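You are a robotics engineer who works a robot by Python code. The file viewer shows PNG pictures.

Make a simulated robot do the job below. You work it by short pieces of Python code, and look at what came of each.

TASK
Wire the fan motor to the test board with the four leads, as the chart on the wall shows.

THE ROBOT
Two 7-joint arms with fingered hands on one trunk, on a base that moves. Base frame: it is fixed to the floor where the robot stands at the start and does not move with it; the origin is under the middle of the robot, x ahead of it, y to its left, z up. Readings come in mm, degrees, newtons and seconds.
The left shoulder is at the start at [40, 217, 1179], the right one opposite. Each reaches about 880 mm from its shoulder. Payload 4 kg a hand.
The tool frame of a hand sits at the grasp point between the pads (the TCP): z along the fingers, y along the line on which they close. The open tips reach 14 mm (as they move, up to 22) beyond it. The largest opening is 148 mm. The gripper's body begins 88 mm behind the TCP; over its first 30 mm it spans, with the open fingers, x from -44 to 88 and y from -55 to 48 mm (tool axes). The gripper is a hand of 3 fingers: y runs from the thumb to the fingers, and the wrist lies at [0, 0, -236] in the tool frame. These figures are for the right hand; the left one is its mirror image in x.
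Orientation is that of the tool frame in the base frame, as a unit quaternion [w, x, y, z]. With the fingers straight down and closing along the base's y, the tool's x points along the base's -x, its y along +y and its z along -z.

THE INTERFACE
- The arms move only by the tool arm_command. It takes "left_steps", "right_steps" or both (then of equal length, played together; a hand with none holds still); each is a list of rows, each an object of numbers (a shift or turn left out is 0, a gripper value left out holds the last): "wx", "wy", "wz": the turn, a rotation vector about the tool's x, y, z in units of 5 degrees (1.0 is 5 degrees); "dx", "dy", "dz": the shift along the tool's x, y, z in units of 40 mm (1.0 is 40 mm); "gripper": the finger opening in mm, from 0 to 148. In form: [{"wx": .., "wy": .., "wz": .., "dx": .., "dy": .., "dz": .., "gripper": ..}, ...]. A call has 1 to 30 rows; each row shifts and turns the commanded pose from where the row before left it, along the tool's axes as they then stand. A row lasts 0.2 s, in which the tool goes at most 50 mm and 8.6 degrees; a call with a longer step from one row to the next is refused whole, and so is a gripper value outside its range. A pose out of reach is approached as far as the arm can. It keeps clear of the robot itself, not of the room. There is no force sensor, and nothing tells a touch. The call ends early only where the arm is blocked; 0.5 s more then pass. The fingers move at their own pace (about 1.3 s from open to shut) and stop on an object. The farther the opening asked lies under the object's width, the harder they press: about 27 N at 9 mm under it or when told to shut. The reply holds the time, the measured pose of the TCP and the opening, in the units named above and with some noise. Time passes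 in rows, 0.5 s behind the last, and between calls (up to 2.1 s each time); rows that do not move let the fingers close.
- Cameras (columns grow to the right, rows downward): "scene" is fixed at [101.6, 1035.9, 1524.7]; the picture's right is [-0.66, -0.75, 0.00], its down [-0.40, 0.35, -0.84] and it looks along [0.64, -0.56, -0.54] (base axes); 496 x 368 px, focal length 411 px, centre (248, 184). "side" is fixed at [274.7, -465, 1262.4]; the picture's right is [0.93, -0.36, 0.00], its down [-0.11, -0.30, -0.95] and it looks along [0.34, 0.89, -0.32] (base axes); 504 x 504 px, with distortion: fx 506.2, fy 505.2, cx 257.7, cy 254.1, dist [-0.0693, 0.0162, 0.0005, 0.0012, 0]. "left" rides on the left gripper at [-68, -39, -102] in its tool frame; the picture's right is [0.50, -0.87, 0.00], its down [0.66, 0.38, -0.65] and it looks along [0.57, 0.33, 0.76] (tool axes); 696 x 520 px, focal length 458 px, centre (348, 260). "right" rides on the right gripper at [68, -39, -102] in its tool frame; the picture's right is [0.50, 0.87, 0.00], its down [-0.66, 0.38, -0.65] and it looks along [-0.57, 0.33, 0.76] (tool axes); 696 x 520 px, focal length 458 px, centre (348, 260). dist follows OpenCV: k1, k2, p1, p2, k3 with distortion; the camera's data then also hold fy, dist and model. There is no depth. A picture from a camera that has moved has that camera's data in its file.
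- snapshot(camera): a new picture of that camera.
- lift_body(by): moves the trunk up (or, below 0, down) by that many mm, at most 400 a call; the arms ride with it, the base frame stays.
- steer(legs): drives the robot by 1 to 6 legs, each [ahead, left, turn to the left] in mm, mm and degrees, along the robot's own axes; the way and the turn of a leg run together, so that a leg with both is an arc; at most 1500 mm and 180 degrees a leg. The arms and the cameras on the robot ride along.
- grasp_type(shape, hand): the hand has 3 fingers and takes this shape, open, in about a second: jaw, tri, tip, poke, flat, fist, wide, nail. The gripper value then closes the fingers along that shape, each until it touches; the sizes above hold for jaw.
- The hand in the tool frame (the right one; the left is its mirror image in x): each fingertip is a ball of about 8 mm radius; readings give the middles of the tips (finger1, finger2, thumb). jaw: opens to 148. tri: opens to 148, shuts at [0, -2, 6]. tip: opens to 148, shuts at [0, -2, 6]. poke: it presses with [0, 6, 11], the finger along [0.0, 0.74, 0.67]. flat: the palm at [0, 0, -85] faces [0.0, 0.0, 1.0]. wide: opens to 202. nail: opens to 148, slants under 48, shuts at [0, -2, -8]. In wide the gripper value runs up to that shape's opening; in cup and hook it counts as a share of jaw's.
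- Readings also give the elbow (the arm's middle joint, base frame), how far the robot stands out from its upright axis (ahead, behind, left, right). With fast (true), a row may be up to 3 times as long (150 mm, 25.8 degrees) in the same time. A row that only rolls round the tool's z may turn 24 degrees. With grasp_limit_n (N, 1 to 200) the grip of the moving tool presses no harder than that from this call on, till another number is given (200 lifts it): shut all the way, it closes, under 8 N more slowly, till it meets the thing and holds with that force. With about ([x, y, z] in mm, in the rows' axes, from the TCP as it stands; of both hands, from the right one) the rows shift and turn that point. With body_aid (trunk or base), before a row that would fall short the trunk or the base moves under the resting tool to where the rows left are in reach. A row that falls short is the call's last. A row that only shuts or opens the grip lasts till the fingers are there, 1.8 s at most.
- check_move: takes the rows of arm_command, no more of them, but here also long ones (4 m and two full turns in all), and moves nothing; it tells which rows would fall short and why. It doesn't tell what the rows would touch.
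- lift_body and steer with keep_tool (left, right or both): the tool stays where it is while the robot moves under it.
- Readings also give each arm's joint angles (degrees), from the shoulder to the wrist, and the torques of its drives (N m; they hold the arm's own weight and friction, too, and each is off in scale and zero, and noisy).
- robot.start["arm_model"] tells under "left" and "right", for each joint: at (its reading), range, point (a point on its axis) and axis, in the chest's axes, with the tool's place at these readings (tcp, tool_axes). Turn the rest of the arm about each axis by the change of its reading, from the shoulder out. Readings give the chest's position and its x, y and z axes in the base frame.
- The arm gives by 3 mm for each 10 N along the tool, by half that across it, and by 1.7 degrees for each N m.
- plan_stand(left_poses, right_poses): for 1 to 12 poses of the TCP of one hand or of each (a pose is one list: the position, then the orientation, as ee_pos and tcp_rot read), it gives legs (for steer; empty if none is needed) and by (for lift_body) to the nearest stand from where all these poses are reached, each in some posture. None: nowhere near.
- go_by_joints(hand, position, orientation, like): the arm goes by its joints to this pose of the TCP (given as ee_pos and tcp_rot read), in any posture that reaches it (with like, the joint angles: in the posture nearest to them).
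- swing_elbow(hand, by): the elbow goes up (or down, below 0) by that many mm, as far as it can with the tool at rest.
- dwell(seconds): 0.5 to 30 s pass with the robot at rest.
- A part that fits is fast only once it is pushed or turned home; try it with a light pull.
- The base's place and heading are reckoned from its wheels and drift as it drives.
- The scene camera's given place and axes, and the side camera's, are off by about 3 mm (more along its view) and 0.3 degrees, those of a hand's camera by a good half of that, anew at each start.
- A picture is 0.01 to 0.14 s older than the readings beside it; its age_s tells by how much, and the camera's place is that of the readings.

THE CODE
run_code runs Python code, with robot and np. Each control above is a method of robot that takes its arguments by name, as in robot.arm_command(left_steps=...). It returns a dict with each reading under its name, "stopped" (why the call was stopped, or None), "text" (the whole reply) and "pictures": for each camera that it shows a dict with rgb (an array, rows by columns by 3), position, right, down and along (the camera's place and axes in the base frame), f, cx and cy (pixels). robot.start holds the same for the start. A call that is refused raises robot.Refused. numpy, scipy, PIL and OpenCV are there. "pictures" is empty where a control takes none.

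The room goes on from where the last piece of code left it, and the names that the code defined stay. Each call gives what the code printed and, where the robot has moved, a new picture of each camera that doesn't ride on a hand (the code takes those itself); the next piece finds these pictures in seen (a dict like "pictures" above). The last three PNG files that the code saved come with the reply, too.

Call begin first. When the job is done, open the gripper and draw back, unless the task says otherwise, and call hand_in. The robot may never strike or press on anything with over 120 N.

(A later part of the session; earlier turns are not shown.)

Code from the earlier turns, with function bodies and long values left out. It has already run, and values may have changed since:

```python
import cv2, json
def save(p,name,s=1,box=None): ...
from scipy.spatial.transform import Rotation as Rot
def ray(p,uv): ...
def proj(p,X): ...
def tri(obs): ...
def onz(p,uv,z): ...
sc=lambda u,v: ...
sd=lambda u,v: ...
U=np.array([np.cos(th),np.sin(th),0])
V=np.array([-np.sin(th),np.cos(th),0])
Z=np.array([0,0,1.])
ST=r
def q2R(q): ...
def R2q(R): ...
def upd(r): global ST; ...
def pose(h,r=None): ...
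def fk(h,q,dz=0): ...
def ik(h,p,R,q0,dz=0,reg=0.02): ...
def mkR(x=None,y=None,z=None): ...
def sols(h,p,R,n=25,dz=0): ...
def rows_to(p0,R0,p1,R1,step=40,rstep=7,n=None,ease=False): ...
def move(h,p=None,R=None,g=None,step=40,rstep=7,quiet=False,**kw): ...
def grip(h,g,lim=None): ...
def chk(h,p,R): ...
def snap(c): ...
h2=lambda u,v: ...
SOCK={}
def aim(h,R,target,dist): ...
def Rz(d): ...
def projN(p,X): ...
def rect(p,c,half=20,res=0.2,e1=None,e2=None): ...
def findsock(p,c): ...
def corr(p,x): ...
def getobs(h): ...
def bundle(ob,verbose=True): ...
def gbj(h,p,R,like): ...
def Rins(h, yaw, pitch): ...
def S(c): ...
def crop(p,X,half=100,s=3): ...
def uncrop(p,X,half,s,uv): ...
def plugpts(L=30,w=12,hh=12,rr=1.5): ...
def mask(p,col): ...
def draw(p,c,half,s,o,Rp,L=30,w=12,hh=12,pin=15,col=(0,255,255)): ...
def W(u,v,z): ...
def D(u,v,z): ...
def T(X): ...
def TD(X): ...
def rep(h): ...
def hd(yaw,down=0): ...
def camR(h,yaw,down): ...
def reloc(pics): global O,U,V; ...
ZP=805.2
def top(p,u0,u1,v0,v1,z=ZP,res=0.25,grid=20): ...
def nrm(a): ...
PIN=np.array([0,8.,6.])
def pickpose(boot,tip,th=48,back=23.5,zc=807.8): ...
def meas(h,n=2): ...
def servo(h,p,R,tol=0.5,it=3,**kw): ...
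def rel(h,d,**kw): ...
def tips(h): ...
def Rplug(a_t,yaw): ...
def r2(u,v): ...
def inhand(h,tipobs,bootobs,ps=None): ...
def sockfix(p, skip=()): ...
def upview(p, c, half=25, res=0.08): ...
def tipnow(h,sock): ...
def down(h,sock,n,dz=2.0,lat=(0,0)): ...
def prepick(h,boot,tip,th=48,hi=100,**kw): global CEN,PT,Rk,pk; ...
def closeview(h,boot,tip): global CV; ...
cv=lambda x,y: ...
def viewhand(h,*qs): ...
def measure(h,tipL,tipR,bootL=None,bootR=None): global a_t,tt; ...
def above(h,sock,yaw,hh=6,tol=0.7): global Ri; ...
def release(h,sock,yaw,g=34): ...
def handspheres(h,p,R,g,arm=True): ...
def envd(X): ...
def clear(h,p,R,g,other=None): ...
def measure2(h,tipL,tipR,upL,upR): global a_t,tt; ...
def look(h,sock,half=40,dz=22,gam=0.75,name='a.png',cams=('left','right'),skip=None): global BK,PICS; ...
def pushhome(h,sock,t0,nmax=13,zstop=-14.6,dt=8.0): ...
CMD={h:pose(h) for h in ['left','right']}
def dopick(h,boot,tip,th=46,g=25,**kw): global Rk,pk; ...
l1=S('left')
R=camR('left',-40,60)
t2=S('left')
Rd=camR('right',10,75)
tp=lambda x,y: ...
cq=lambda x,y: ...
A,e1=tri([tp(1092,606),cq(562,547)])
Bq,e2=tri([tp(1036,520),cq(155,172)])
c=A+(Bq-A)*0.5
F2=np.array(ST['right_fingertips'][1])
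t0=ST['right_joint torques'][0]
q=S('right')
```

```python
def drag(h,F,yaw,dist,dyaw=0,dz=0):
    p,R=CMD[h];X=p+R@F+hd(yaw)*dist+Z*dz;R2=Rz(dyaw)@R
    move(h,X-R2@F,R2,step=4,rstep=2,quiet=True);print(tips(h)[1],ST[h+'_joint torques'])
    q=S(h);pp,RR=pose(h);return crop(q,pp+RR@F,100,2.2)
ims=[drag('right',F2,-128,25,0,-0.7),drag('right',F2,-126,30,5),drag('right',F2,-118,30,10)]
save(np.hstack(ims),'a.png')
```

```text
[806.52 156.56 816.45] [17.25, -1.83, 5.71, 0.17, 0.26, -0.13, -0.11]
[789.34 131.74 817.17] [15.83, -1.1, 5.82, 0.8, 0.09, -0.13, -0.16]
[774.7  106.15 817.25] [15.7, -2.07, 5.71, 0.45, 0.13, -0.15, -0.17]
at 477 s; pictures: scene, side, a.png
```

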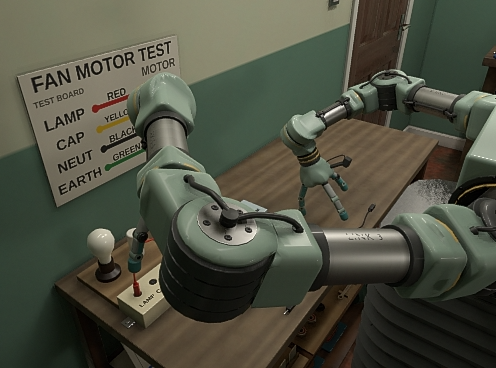

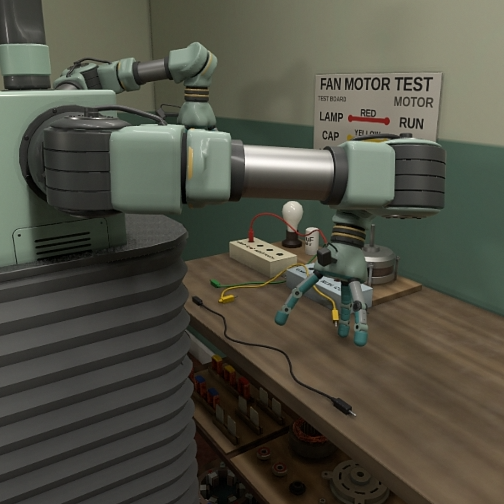

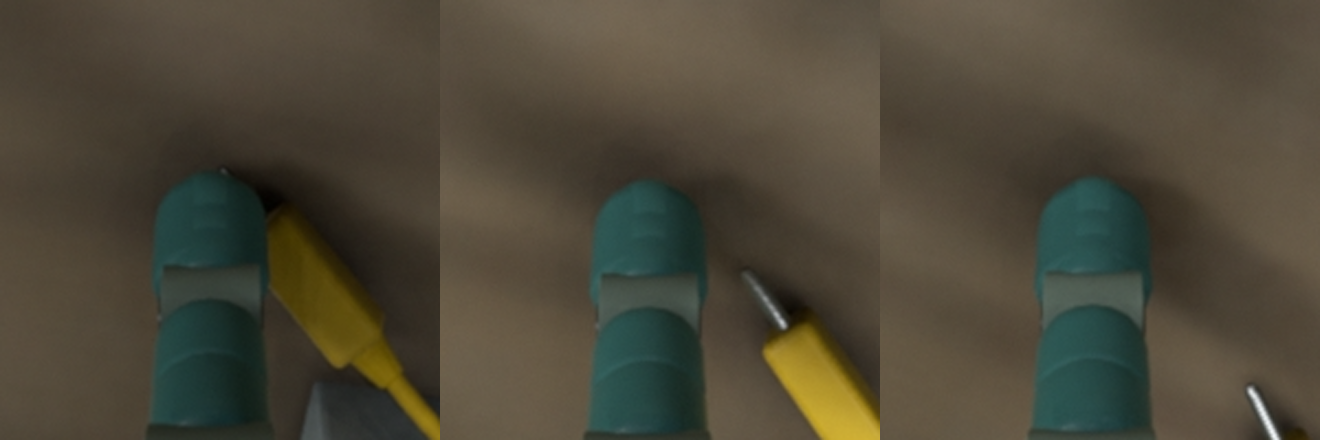

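```python
rel('right',Z*70,step=20)
def pinchpose(X,yaw,th):
    d=hd(yaw);s,c=np.sin(np.radians(th)),np.cos(np.radians(th));R=mkR(z=s*d-c*Z,y=-c*d-s*Z)
    return X-R@PIN,R
d=nrm((Bq-A)*[1,1,0]);yw=np.degrees(np.arctan2(d@V,d@U));X=A+d*22;X[2]=808.5;print(yw,T(X))
pk,Rk=pinchpose(X,yw,44);clear('right',pk,Rk,26)
move('right',pk+Z*80-d*30,Rk,g=36)
move('right',pk+Z*28-d*10,Rk,step=15);upd(robot.dwell(seconds=0.5))
q=S('right');im=crop(q,(A+Bq)/2,100,4).copy();cc=projN(q,(A+Bq)/2).round()
for Y in (A,Bq): cv2.circle(im,tuple(((projN(q,Y)-cc+100.5)*4).astype(int)),5,(0,255,255),1)
save(im,'a.png')
```

```text
right t 478.8 T [709.7  79.2 930.5] err [0.5 3.9 1.6] [-0.  -0.2 -0.2] open 146.7 q [  96   30 -106   95  150 -120   19] elb [ 655. -108. 1207.] stop None
53.38717811462875 [820.09 175.56 808.5 ]
right [821. 177. 818.] {'table': (-2.2, 'f150'), 'box1': (2.6, 'f-90')}
right t 483.9 T [803.6 154.7 898.9] err [0.4 1.9 0.5] [-0.  -0.2 -0. ] open 35.7 q [  50   46  -56  116   81  -70 -154] elb [ 540. -198. 1019.] stop None
right t 485.5 T [815.5 172.1 845.5] err [ 0.4  3.3 -0.9] [-0.  -0.2 -0. ] open 35.7 q [  45   41  -57  110   75  -66 -159] elb [ 533. -173.  982.] stop None
at 486 s; pictures: scene, side, a.png
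```

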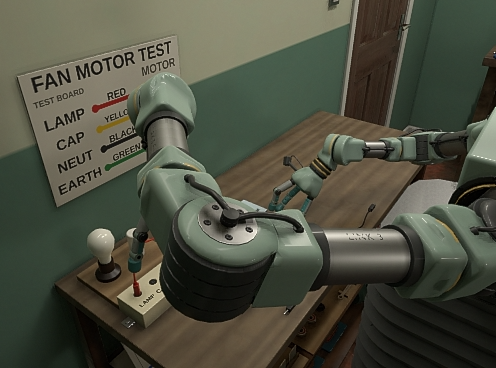

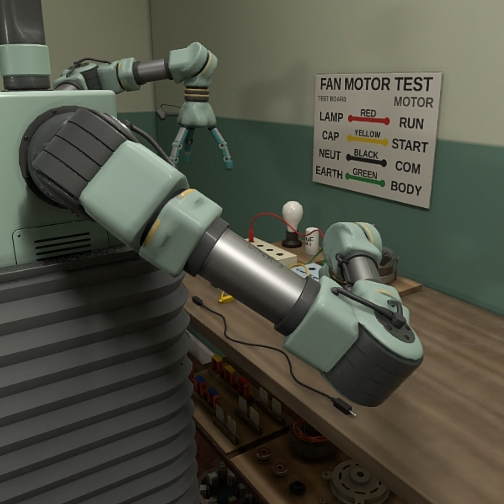

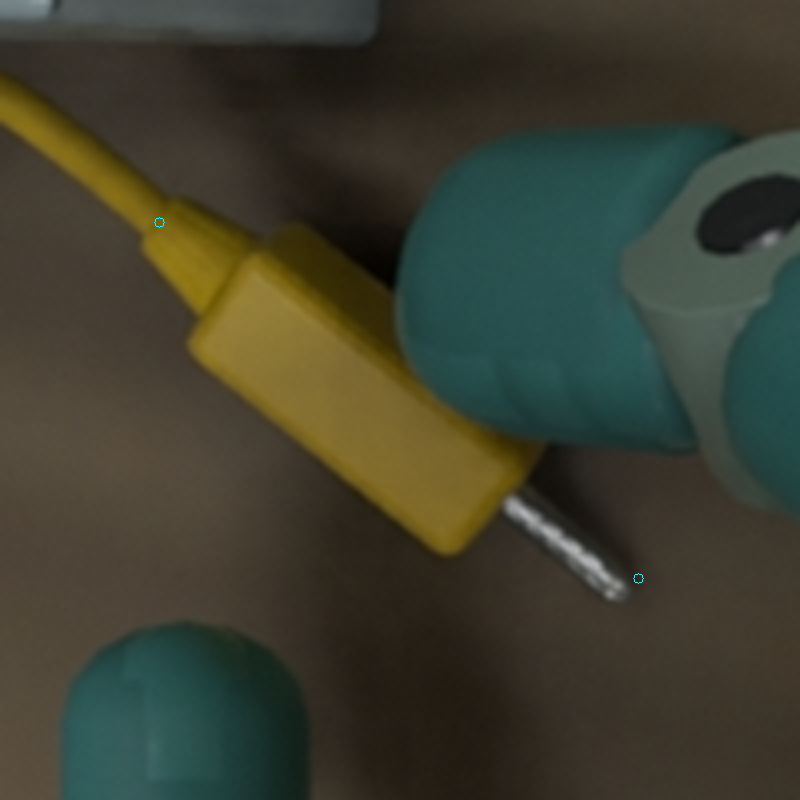

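```python
h='right'
X=A+d*20.5+np.cross(Z,d)*1.0;X[2]=808.5;pk,Rk=pinchpose(X,yw,44)
grip(h,26,200);upd(robot.dwell(seconds=0.5))
pm,Rm=meas(h,1);move(h,CMD[h][0]+(pk+Z*18-pm),Rk@Rm.T@CMD[h][1],step=6,rstep=3,quiet=True)
servo(h,pk+Z*9,Rk,tol=1.0,it=2,step=5)
t0=np.array(ST[h+'_joint torques'])
for i in range(6):
    pm=pose(h)[0];e=pk-pm;e[2]=0
    if t0[0]-ST[h+'_joint torques'][0]>2.5 or pm[2]<pk[2]-1: break
    rel(h,-Z*2.2+0.5*e,quiet=True);print(TD(pose(h)[0]-pk),tips(h)[:,2],ST[h+'_joint torques'])
grip(h,0,6);upd(robot.dwell(seconds=0.5));print(TD(pose(h)[0]-pk),tips(h)[:,2],ST[h+'_joint torques'])
q0=S(h)
rel(h,Z*12-d*10,step=3);print(ST['right_fingertips'])
viewhand(h,q0,S(h))
```

```text
right open 25.7 [[17.1, 9.9, 4.8], [-16.7, 10.0, 4.9], [0.1, -18.9, 5.6]]
servo right 1 res [ 1.12 -0.92  0.23] [-0.    0.11 -0.15] q [  44   40  -57  107   73  -64 -161] elb [ 537. -167.  972.]
[0.04 0.19 7.03] [814.04 813.47 835.51] [11.7, 1.8, 5.86, 3.78, -0.23, 0.57, -0.16]
[-0.46 -0.21  3.73] [810.77 810.16 832.16] [11.72, 1.97, 5.85, 3.59, -0.21, 0.57, -0.14]
[ 1.04 -0.34  3.03] [810.09 809.45 831.47] [11.48, 1.83, 5.84, 3.59, -0.2, 0.6, -0.17]
[ 0.58 -0.14  0.93] [807.99 807.49 829.37] [11.01, 1.91, 5.33, 3.5, -0.24, 0.47, -0.16]
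[-0.66 -1.08 -0.07] [808.18 807.92 828.46] [10.02, 2.27, 3.64, 2.84, -0.03, -0.01, -0.13]
[-0.42 -0.93  0.33] [808.27 808.26 828.87] [8.7, 1.66, 2.06, 1.92, 0.0, -0.34, -0.09]
right open 12.8 [[11.1, 4.3, 5.1], [-12.6, 3.9, 5.1], [-0.5, -11.5, 3.5]]
[-0.7  -0.36 -2.37] [809.36 809.15 820.15] [10.48, 2.6, 4.46, 3.47, -0.17, 0.1, -0.14]
right t 500.9 T [813.3 166.7 825.8] err [ 1.4 -0.1 -1.1] [-0.  -0.  -0.1] open 11.7 q [  43   41  -57  108   73  -63 -162] elb [ 530. -173.  977.] stop None
[[10.9, 5.3, 4.4], [-12.8, 5.0, 4.5], [0.0, -10.8, 4.0]]
at 501 s; pictures: scene, side, a.png
```

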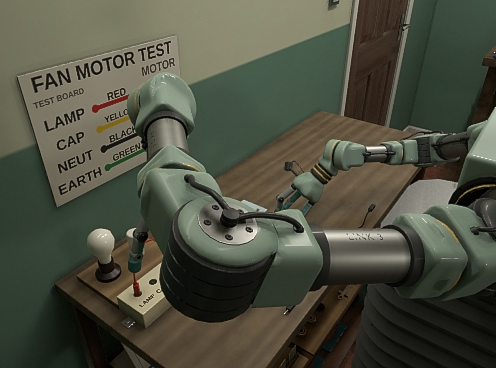

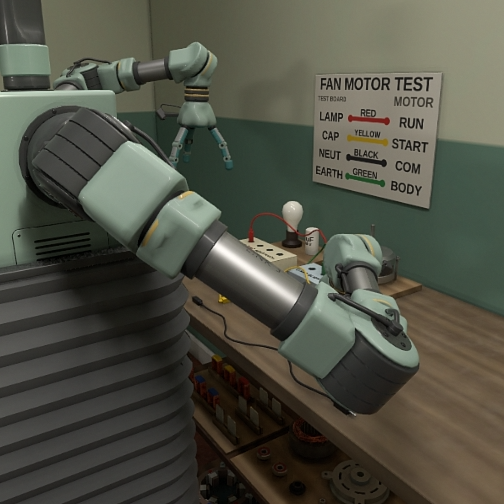

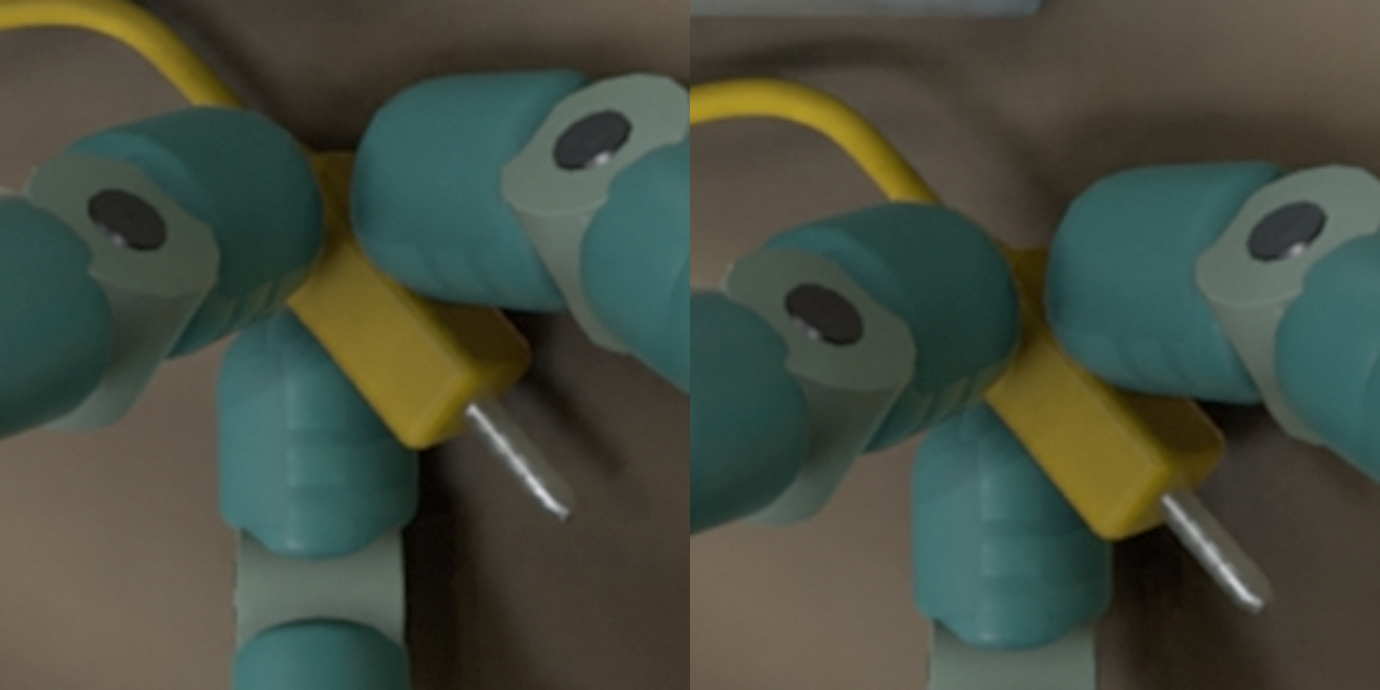

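```python
p2,R2=pinchpose(W(755,80,818),72,44)
chk(h,p2,R2)
move(h,(CMD[h][0]+p2)/2,Rz(8)@CMD[h][1],step=8,rstep=2)
move(h,p2,R2,step=8,rstep=2);print(ST['right_fingertips'],tips(h))
q0=S(h);viewhand(h,q0,q0)
```

```text
every row is in reach
right fingertips at the last pose, as now bent (base frame): [[731.0, 248.0, 821.0], [709.0, 250.0, 821.0], [721.0, 259.0, 832.0]]
right t 503.7 T [785.  126.7 828.1] err [1.4 2.5 0.7] [-0.1 -0.  -0.2] open 12.9 q [  80   52 -111  109   77  -24 -171] elb [ 559. -222. 1125.] stop None
right t 505.8 T [754.8  83.3 827.2] err [-0.7  1.8 -0.7] [-0.  0.  0.] open 13.0 q [ 102   47 -148  107    2   12 -115] elb [ 575. -210. 1213.] stop None
[[10.9, 5.3, 4.4], [-12.0, 5.2, 4.6], [0.1, -9.1, 3.0]] [[764.92  79.22 820.35]
 [743.2   86.48 820.28]
 [757.54  91.48 831.36]]
at 506 s; pictures: scene, side, a.png
```

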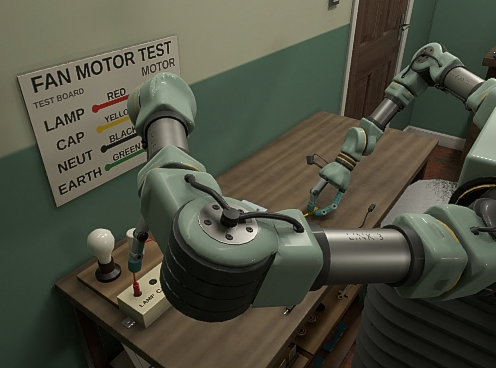

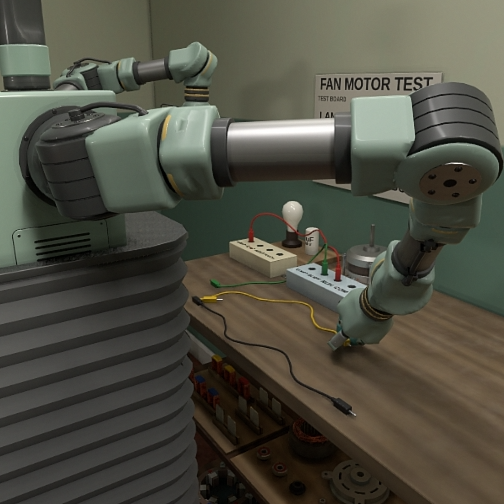

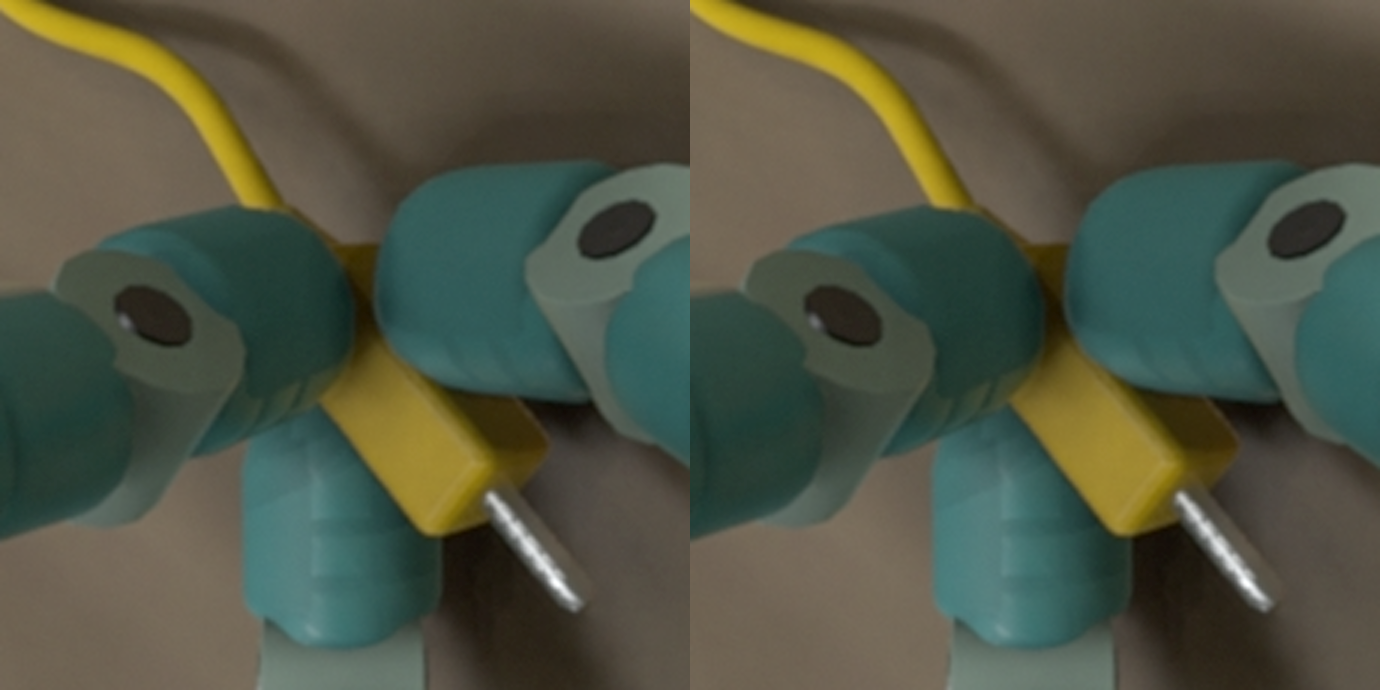

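```python
rel(h,-Z*10.5,step=3);print(tips(h))
grip(h,34,200)
rel(h,Z*25,step=6,quiet=True);rel(h,Z*130,step=25)
grip(h,120)
R=camR('right',0,68);p=aim('right',R,W(750,90,805),360)
gbj('right',p,R,[96,35,-92,110,151,-116,55])
grip(h,148);upd(robot.dwell(seconds=0.5));t1=S('right')
save(top(t1,590,880,-100,330,res=0.32),'a.png')
```

```text
right t 508.0 T [755.8  82.9 816.8] err [ 0.3  1.4 -0.6] [-0.  -0.   0.1] open 12.1 q [ 100   47 -146  105    2   12 -115] elb [ 580. -209. 1201.] stop None
[[765.96  78.8  809.96]
 [744.23  86.02 809.87]
 [758.42  91.96 819.82]]
right open 36.6 [[22.7, 12.6, 4.7], [-23.0, 12.4, 4.8], [-0.7, -24.8, 6.0]]
right t 513.0 T [755.9  84.7 972. ] err [ 0.4  3.2 -0.4] [-0.2  0.   0. ] open 34.9 q [ 125   52 -147  116  -41   24  -67] elb [ 528. -234. 1294.] stop None
right open 118.5 [[57.8, 34.2, 6.8], [-58.9, 33.8, 6.5], [0.3, -67.0, 6.4]]
ik [ 100.   40.  -93.  111.  157. -119.   54.] 0.0
right t 519.8 T [ 657.2   91.2 1016.4] err [ 0.5  1.4 -0.7] [-0.1  0.  -0.3] open 118.5 q [ 101   40  -93  112  157 -119   54] elb [ 614. -166. 1235.] stop None
right open 147.6 [[71.2, 41.4, 5.8], [-70.6, 41.6, 6.1], [0.5, -81.5, 5.7]]
at 521 s; pictures: scene, side, a.png
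```

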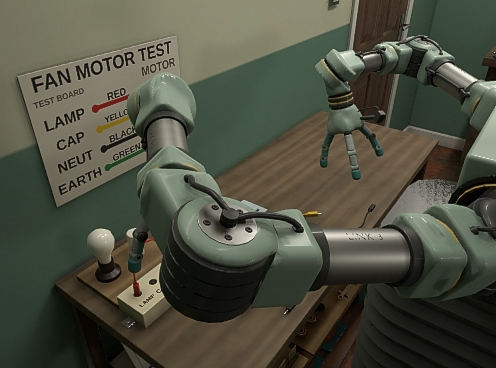

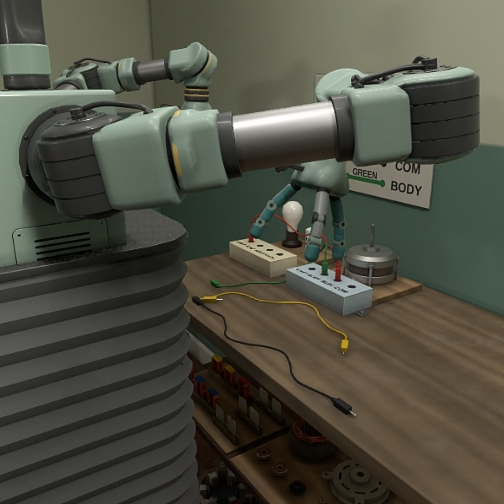

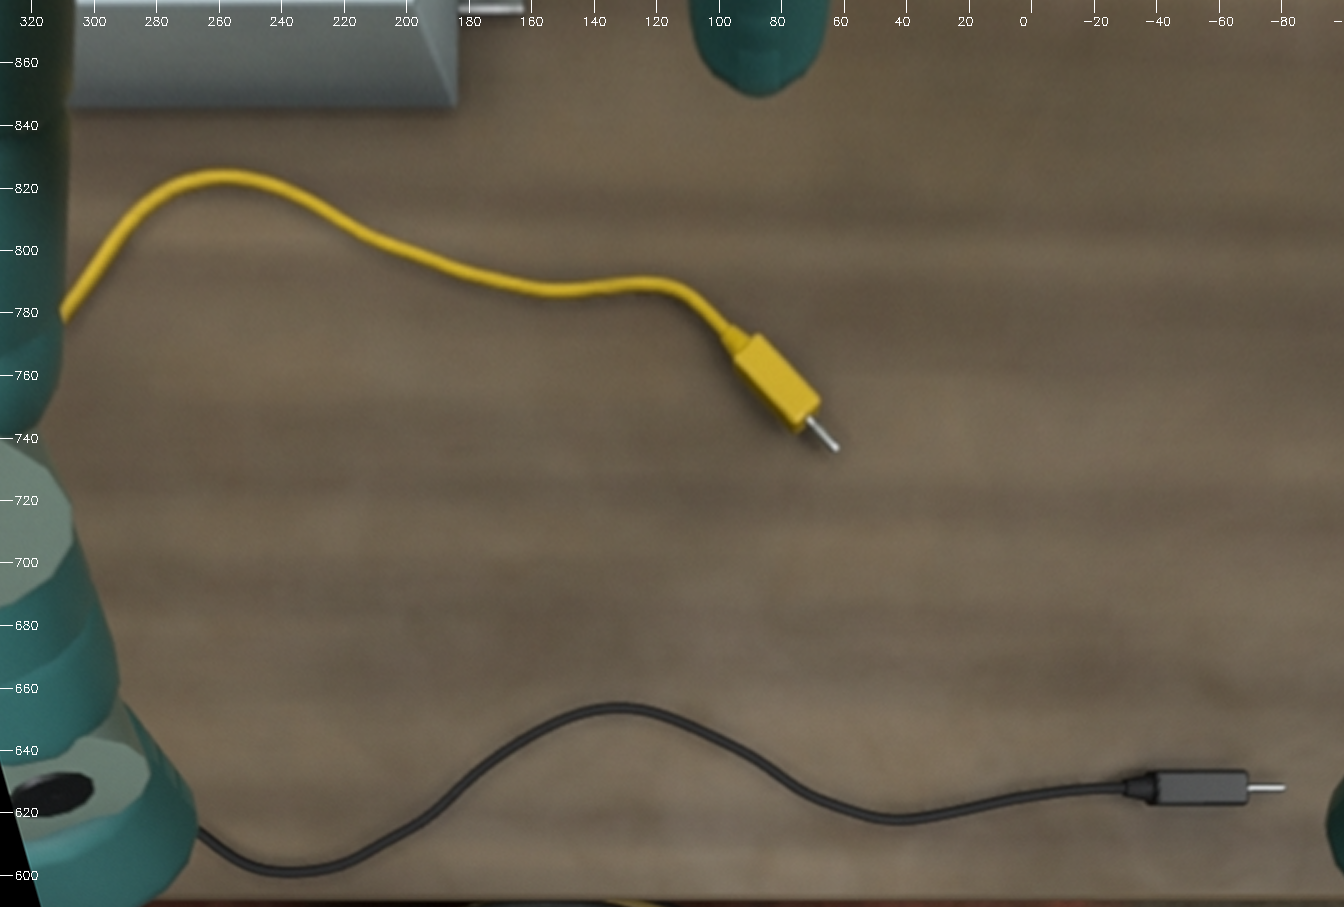

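```python
for th in [46,40]:
    pk,Rk=pickpose((773.8,97),(736,61.8),th)
    for dz in [0,60,120]:
        q,e=ik('right',pk,Rk,[90,5,-120,70,130,-150,60],dz);print(th,dz,q.round(),round(e,1))
pk,Rk=pickpose((773.8,97),(736,61.8),44)
chk('right',pk+Z*20,Rk);clear('right',pk,Rk,30);print(ST['trunk travel left (down, up)'])
```

```text
46 0 [  78.    3. -112.   44.  156. -145.   57.] 0.0
46 60 [  69.   -4. -107.   25.  140. -141.   43.] 0.0
46 120 [  63.   -9. -114.   11.  134. -127.   27.] 17.2
40 0 [  79.    9. -108.   56.  148. -138.   57.] 0.0
40 60 [  71.    5. -105.   44.  137. -134.   49.] 0.0
40 120 [  64.   -6. -110.   18.  130. -123.   28.] 0.1
every row is in reach
right fingertips at the last pose, as now bent (base frame): [[680.0, 313.0, 806.0], [797.0, 234.0, 805.0], [689.0, 200.0, 891.0]]
right [762.  86. 818.] {'table': (-3.6, 'f150'), 'box1': (28.6, 'body')}
[-350.0, 156.0]
at 521 s; pictures: scene, side
```

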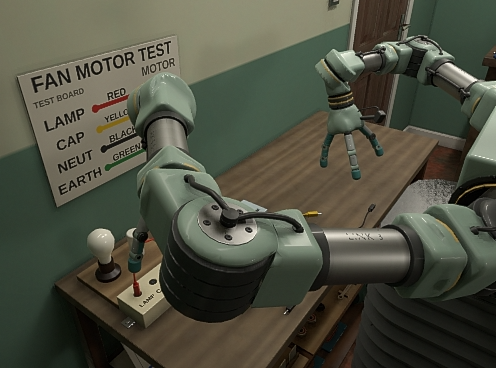

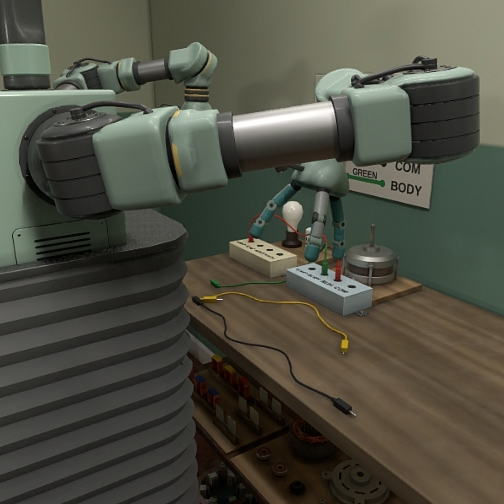

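```python
q=prepick('right',(773,97.5),(735.5,62.3),th=44,hi=90);save(q,'b.png',1.5)
```

```text
right t 522.8 T [750.1  84.2 922. ] err [-11.4  -2.5  14.3] [ 4.1 -1.6  1.3] open 47.4 q [  97   12 -119   71  163 -134   58] elb [ 681.   -5. 1211.] stop None
right t 524.6 T [751.8  91.3 855.5] err [-9.7  4.6 13.8] [ 4.  -1.5  1.3] open 35.7 q [  88   10 -117   65  154 -130   54] elb [ 684.    6. 1154.] stop None
at 525 s; pictures: scene, side, a.png, b.png
```

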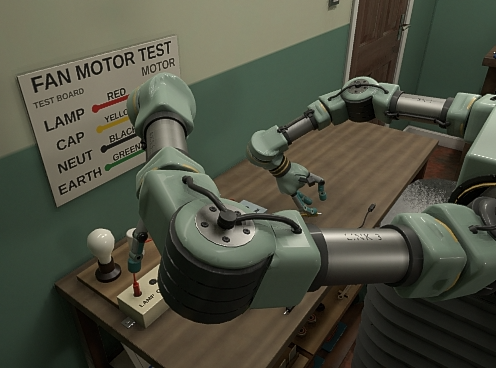

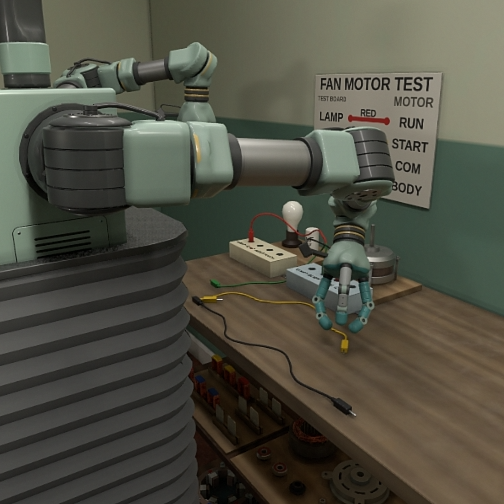

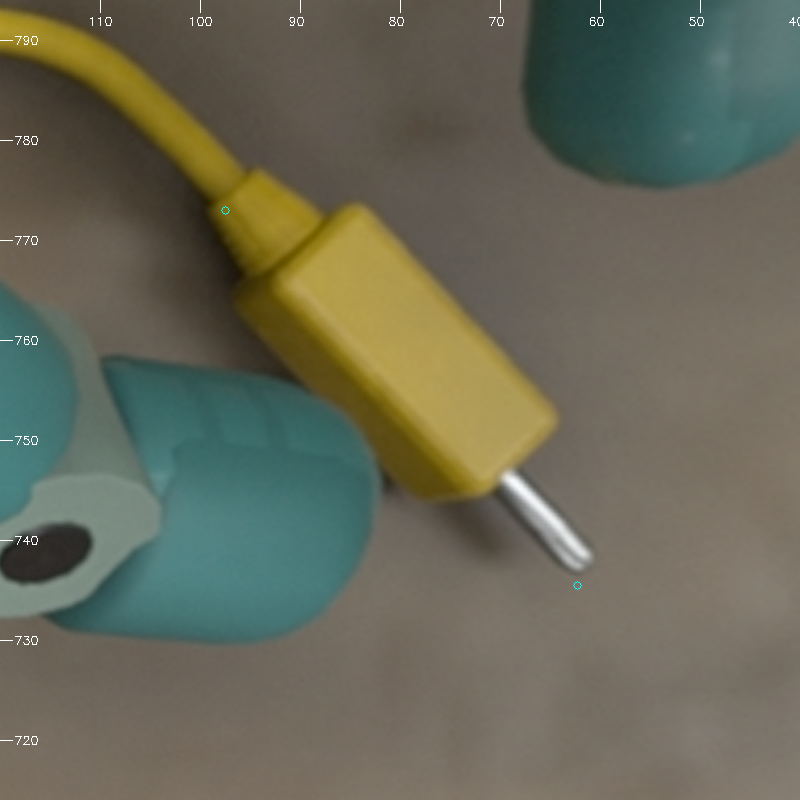

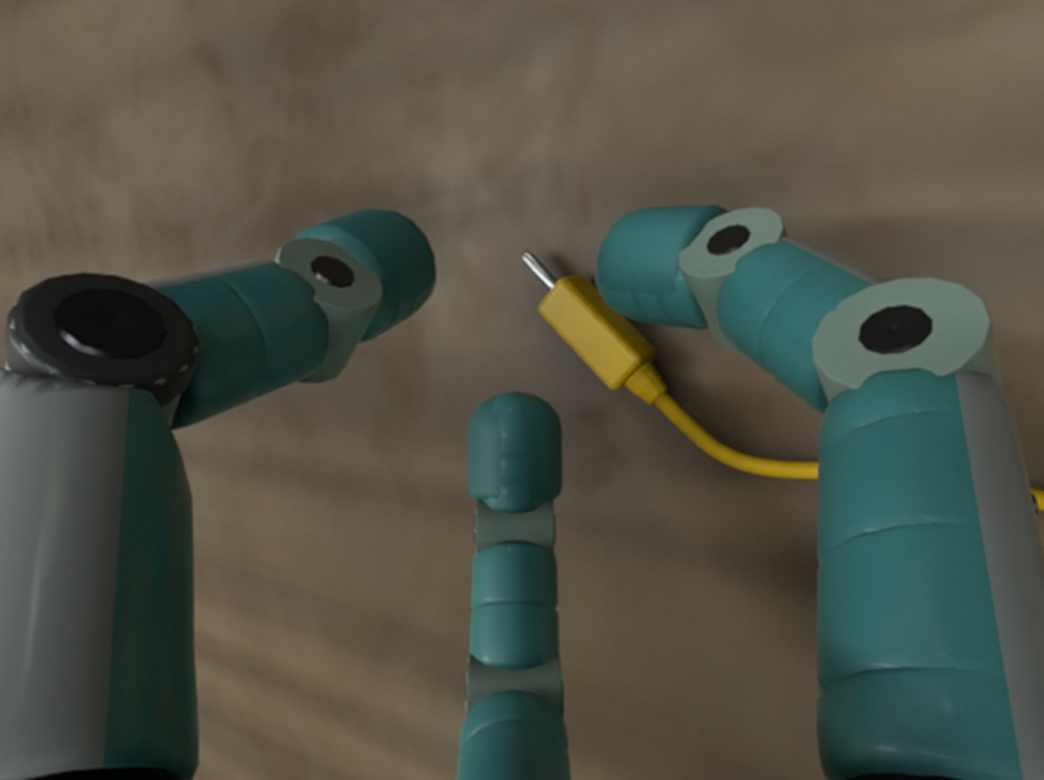

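```python
CMD['right']=pose('right')
def dopick(h,boot,tip,th=46,g=25,lim=7,**kw):
    global pk,Rk
    pk,Rk=pickpose(boot,tip,th,**kw)
    grip(h,g,200);upd(robot.dwell(seconds=0.5))
    pm,Rm=meas(h,1);move(h,CMD[h][0]+(pk+Z*17-pm),Rk@Rm.T@CMD[h][1],step=6,rstep=2)
    pm,Rm=meas(h,1);move(h,CMD[h][0]+(pk+Z*10-pm),Rk@Rm.T@CMD[h][1],step=6,quiet=True)
    servo(h,pk+Z*7,Rk,tol=1.0,it=2)
    t0=ST[h+'_joint torques'][0];off=(CMD[h][0]-pose(h)[0])[2]
    for i in range(7):
        pm=pose(h)[0];e=pk-pm;e[2]=0
        if t0-ST[h+'_joint torques'][0]>4 or pm[2]<pk[2]-1.5: break
        rel(h,-Z*min(2.5,max(1.5,pm[2]-pk[2]))+0.5*e,quiet=True);print(TD(pose(h)[0]-pk),tips(h)[:2,2],ST[h+'_joint torques'])
    grip(h,0,4);upd(robot.dwell(seconds=0.5));print(TD(pose(h)[0]-pk),tips(h)[:,2],ST[h+'_joint torques'])
    if tips(h)[:2,2].mean()>808.8: rel(h,-Z*2,quiet=True);print(TD(pose(h)[0]-pk),tips(h)[:,2],ST[h+'_fingertips'],ST[h+'_joint torques'])
    q0=S(h);p0=pose(h)
    rel(h,Z*(pose(h)[0][2]+off+5-CMD[h][0][2]),step=3,quiet=True,grasp_limit_n=lim);print(TD(pose(h)[0]-pk),tips(h)[:,2],ST[h+'_fingertips'],ST[h+'_joint torques'])
    rel(h,Z*30,step=10);print(ST[h+'_fingertips'])
    save(np.hstack([(255*(crop(x,p[0]+p[1]@[0,0,10],115,3)/255.)**.8).astype(np.uint8) for x,p in ((q0,p0),(S(h),pose(h)))]),'a.png')
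dopick('right',cv(234,190),cv(583,565),th=45)
```

```text
right open 25.3 [[17.3, 10.3, 6.4], [-17.5, 10.0, 5.3], [-0.3, -20.4, 5.3]]
right t 529.4 T [765.5  85.  834.7] err [ 1.9 -1.1  0.1] [0.2 0.1 0.1] open 25.4 q [  84    4 -121   50  158 -136   52] elb [ 680.   47. 1126.] stop None
servo right 1 res [-0.91 -1.14 -0.3 ] [-0.11 -0.14  0.11] q [  83    4 -121   50  157 -135   52] elb [ 682.   47. 1121.]
[ 0.94 -0.23  6.2 ] [812.62 813.16] [17.47, -2.26, 3.5, -1.25, -0.19, -0.38, -0.17]
[ 0.89 -0.01  3.4 ] [809.83 810.35] [17.55, -2.48, 3.37, -0.93, -0.18, -0.29, -0.16]
[-0.16  0.33  1.7 ] [808.77 808.89] [16.15, -2.22, 3.09, -1.16, -0.07, -0.13, -0.12]
[-0.04  0.41  1.6 ] [808.61 808.83] [14.73, -2.13, 2.17, -0.78, -0.01, 0.06, -0.05]
[0.3  0.12 0.8 ] [808.98 808.86] [13.73, -1.56, 2.25, -1.0, -0.49, 0.19, -0.14]
right open 7.9 [[12.0, 3.9, 6.3], [-11.7, 3.9, 5.1], [0.2, -9.1, 4.9]]
[ 0.39 -1.74 -2.3 ] [808.15 807.95 818.4 ] [16.37, -1.9, 2.95, -0.61, -0.09, -0.08, -0.1]
[-1.05 -1.31  3.5 ] [813.95 813.96 822.85] [[12.0, 3.9, 6.3], [-11.7, 4.6, 5.7], [0.2, -6.3, 4.0]] [18.29, -1.42, 2.96, -0.66, -0.03, -0.48, -0.08]
right t 542.4 T [762.9  84.7 852.1] err [ 0.3 -0.1 -0.3] [-0.   0.1 -0.2] open 6.3 q [  86    5 -122   53  161 -136   54] elb [ 685.   43. 1144.] stop None
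[[11.5, 5.5, 6.0], [-11.7, 4.6, 5.7], [0.2, -6.3, 4.0]]
at 542 s; pictures: scene, side, a.png
```

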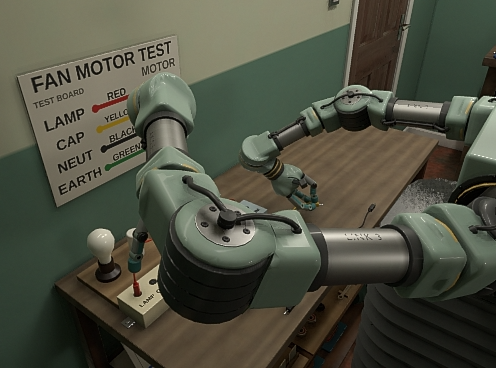

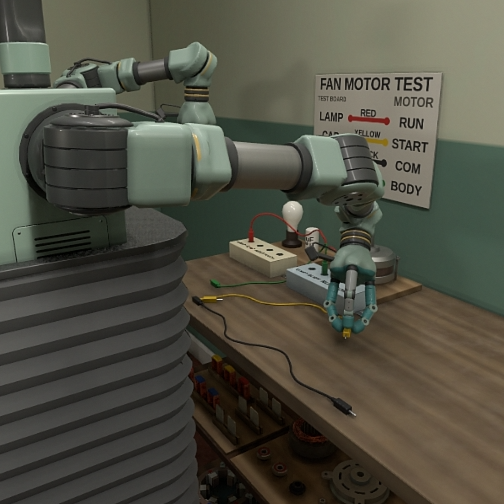

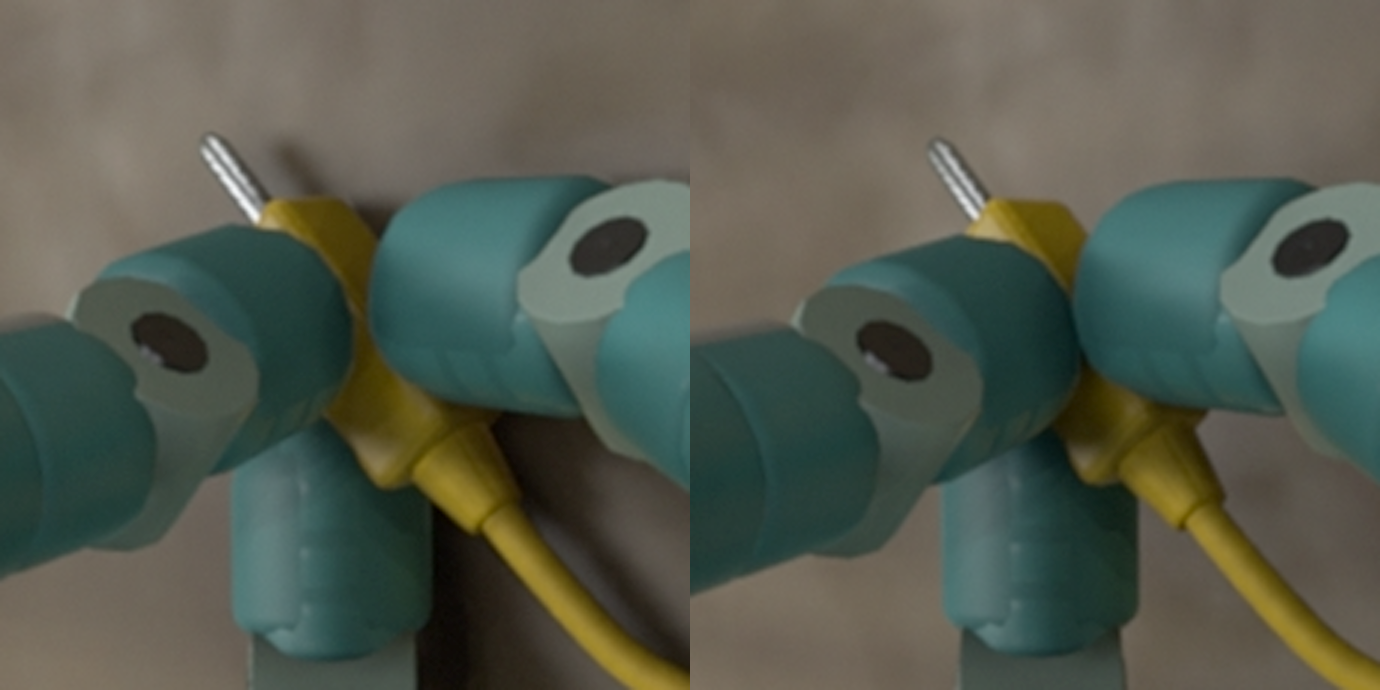

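```python
_move=move
def move(h,p=None,R=None,**kw):
    ok=_move(h,p,R,**kw)
    pm,Rm=pose(h);er=np.degrees(Rot.from_matrix(Rm@CMD[h][1].T).magnitude());e=np.linalg.norm(pm-CMD[h][0])
    if not ok or er>2.5 or e>16:
        print('FELL SHORT',e,er,ST['text'][-400:]);CMD[h]=pose(h);raise RuntimeError('short')
    return ok
tt=np.array([0.5,-14,38.]);a_t=nrm([0,-.58,.815]);YAW=-18;Ri=Rplug(a_t,YAW)
def mid(Ra,Rb,t): return Ra@Rot.from_rotvec(Rot.from_matrix(Ra.T@Rb).as_rotvec()*t).as_matrix()
R1=Rplug(a_t,35)
move('right',W(770,110,885),mid(Rk,R1,.35),step=15,rstep=6);print(ST['right_fingertips'])
move('right',W(780,190,915),R1,step=20,rstep=6);print(ST['right_fingertips'])
move('right',W(820,320,925),Rplug(a_t,-5),step=20,rstep=5);print(ST['right_fingertips'])
move('right',SOCK['START']+Z*30+D(-30,0,0)-Ri@tt,Ri,step=12,rstep=4)
move('right',SOCK['START']+Z*20-Ri@tt,Ri,step=8);print(ST['right_fingertips'])
R=camR('left',-90,30);p=aim('left',R,SOCK['START']+Z*20,350)
move('left',p+D(-30,40,60),R,g=110);move('left',p+Z*8,R);upd(robot.dwell(seconds=0.5))
look('right','START',half=40,dz=42);save(PICS[0]['rgb'][::-1,::-1],'b.png',2);print(ST['right_fingertips'])
```

```text
right t 544.1 T [768.8 109.7 884.9] err [-1.2 -0.3 -0.1] [0.2 0.2 0.1] open 6.2 q [  92   23 -106   87  134 -110   58] elb [ 668.  -67. 1181.] stop None
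[[11.5, 5.5, 6.0], [-11.7, 4.6, 5.7], [0.2, -6.3, 4.0]]
right t 546.4 T [780.6 190.7 916.5] err [0.6 0.7 1.5] [0.2 0.2 0.1] open 5.9 q [ 78  40 -89 125  72 -80  79] elb [ 612. -162. 1119.] stop None
[[11.5, 5.5, 6.0], [-10.2, 4.9, 6.0], [0.2, -6.3, 4.0]]
right t 548.8 T [820.2 319.1 924. ] err [ 0.2 -0.9 -1. ] [ 0.1  0.1 -0. ] open 5.9 q [  85    4  -96  101   86 -113  140] elb [ 686.   52. 1148.] stop None
[[11.5, 5.5, 6.0], [-10.2, 4.9, 6.0], [0.2, -6.3, 4.0]]
right t 550.4 T [863.2 355.3 915.5] err [ 0.7 -0.7  2.2] [0.3 0.2 0.1] open 5.9 q [  84   -7  -96   77   88 -113  141] elb [ 673.  122. 1140.] stop None
right t 551.7 T [892.3 354.2 902.5] err [-0.2 -1.8 -0.8] [0.2 0.1 0.3] open 5.9 q [  82   -8  -94   69   83 -108  133] elb [ 674.  132. 1130.] stop None
[[11.5, 5.5, 6.0], [-10.2, 4.9, 6.0], [0.2, -6.3, 4.0]]
left t 553.8 T [ 874.3  588.5 1026. ] err [ 1.3 -0.1 -2.9] [-0.2  0.3  0. ] open 108.7 q [  90   44  -74   62  142 -121  -88] elb [ 602.  716. 1192.] stop None
left t 554.8 T [905.5 547.4 976.3] err [ 2.6 -1.2 -0.6] [-0.2  0.3  0.2] open 108.8 q [  85   37  -72   56  134 -115  -93] elb [ 628.  678. 1162.] stop None
fix ['EARTH', 'NEUT'] [ 1.39 -0.65 -0.82  0.07  0.14  0.08] chi 12.1
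fix ['START'] [-0.25  0.04 -0.03 -0.   -0.02 -0.01] chi 0.2
[[11.5, 5.5, 6.0], [-10.2, 4.9, 6.0], [0.2, -6.3, 4.0]]
at 555 s; pictures: scene, side, a.png, b.png
```

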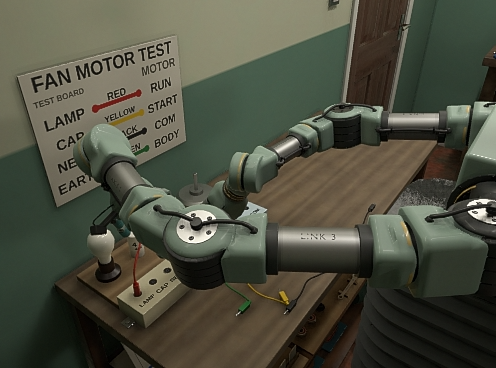

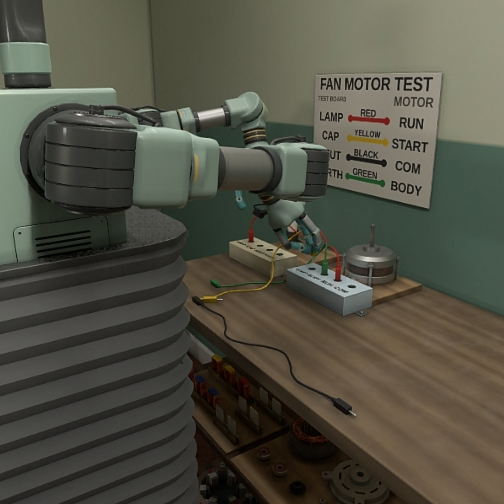

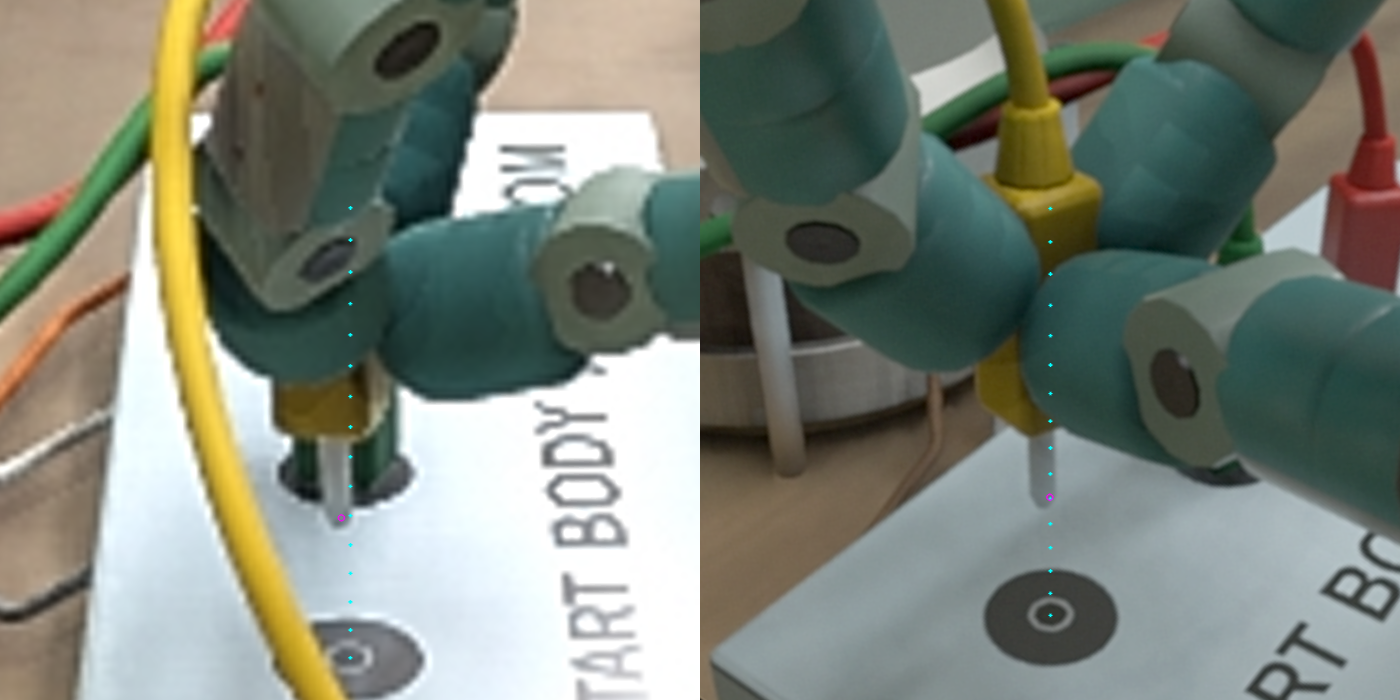

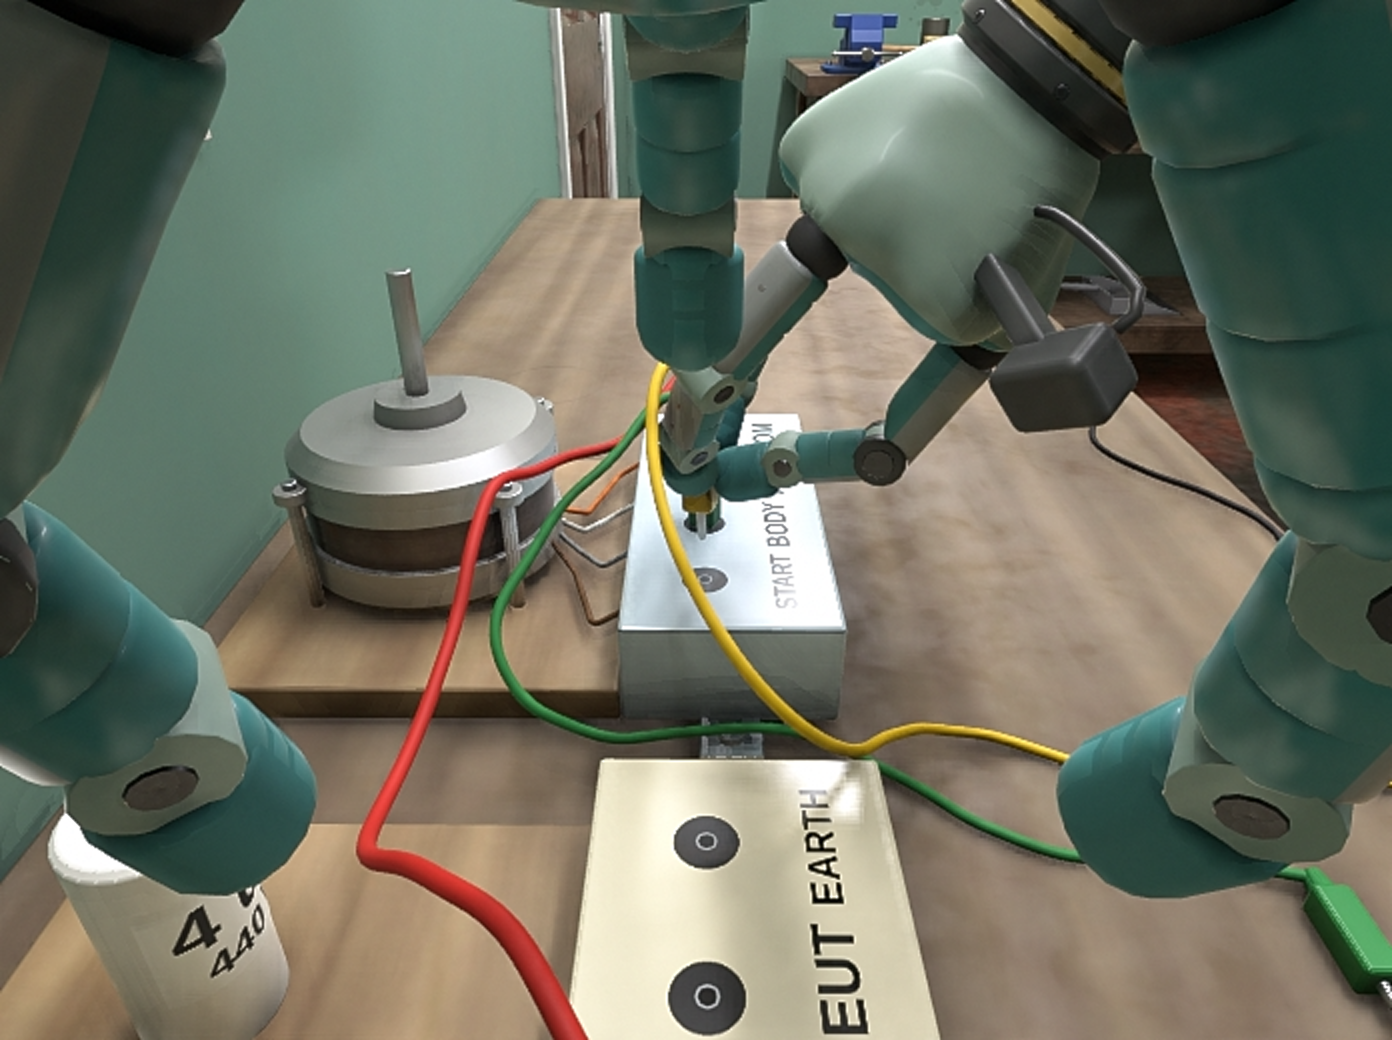

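```python
measure2('right',(339,526),(1043,508),(334,420),(1030,106))
above('right','START',YAW,hh=5);print(ST['right_fingertips'])
clear('right',SOCK['START']-Z*14-Ri@tt,Ri,14)
look('right','START',half=25,dz=12)
```

```text
tip [903.93 353.11 862.4 ] [0.27 0.27] [  1.73 -14.47  38.53] axis [ -0.12 -61.14  79.13] tilt [ -2.23   0.79 -57.25]
servo right 2 res [-0.37 -1.36  0.88] [ 0.14 -0.35 -0.07] q [  81   -8  -96   71   79 -108  136] elb [ 671.  129. 1119.]
[[11.5, 5.5, 6.0], [-10.2, 4.9, 6.0], [0.2, -6.3, 4.0]]
right [891. 355. 870.] {'table': (44.3, 'f-90'), 'box1': (-0.4, 'f-90'), 'RUN': (44.7, 'f150'), 'BODY': (3.7, 'f150')}
fix ['EARTH', 'NEUT'] [ 1.43 -0.55 -0.85  0.05  0.07  0.12] chi 12.8
no sockets
at 564 s; pictures: scene, side, a.png
```

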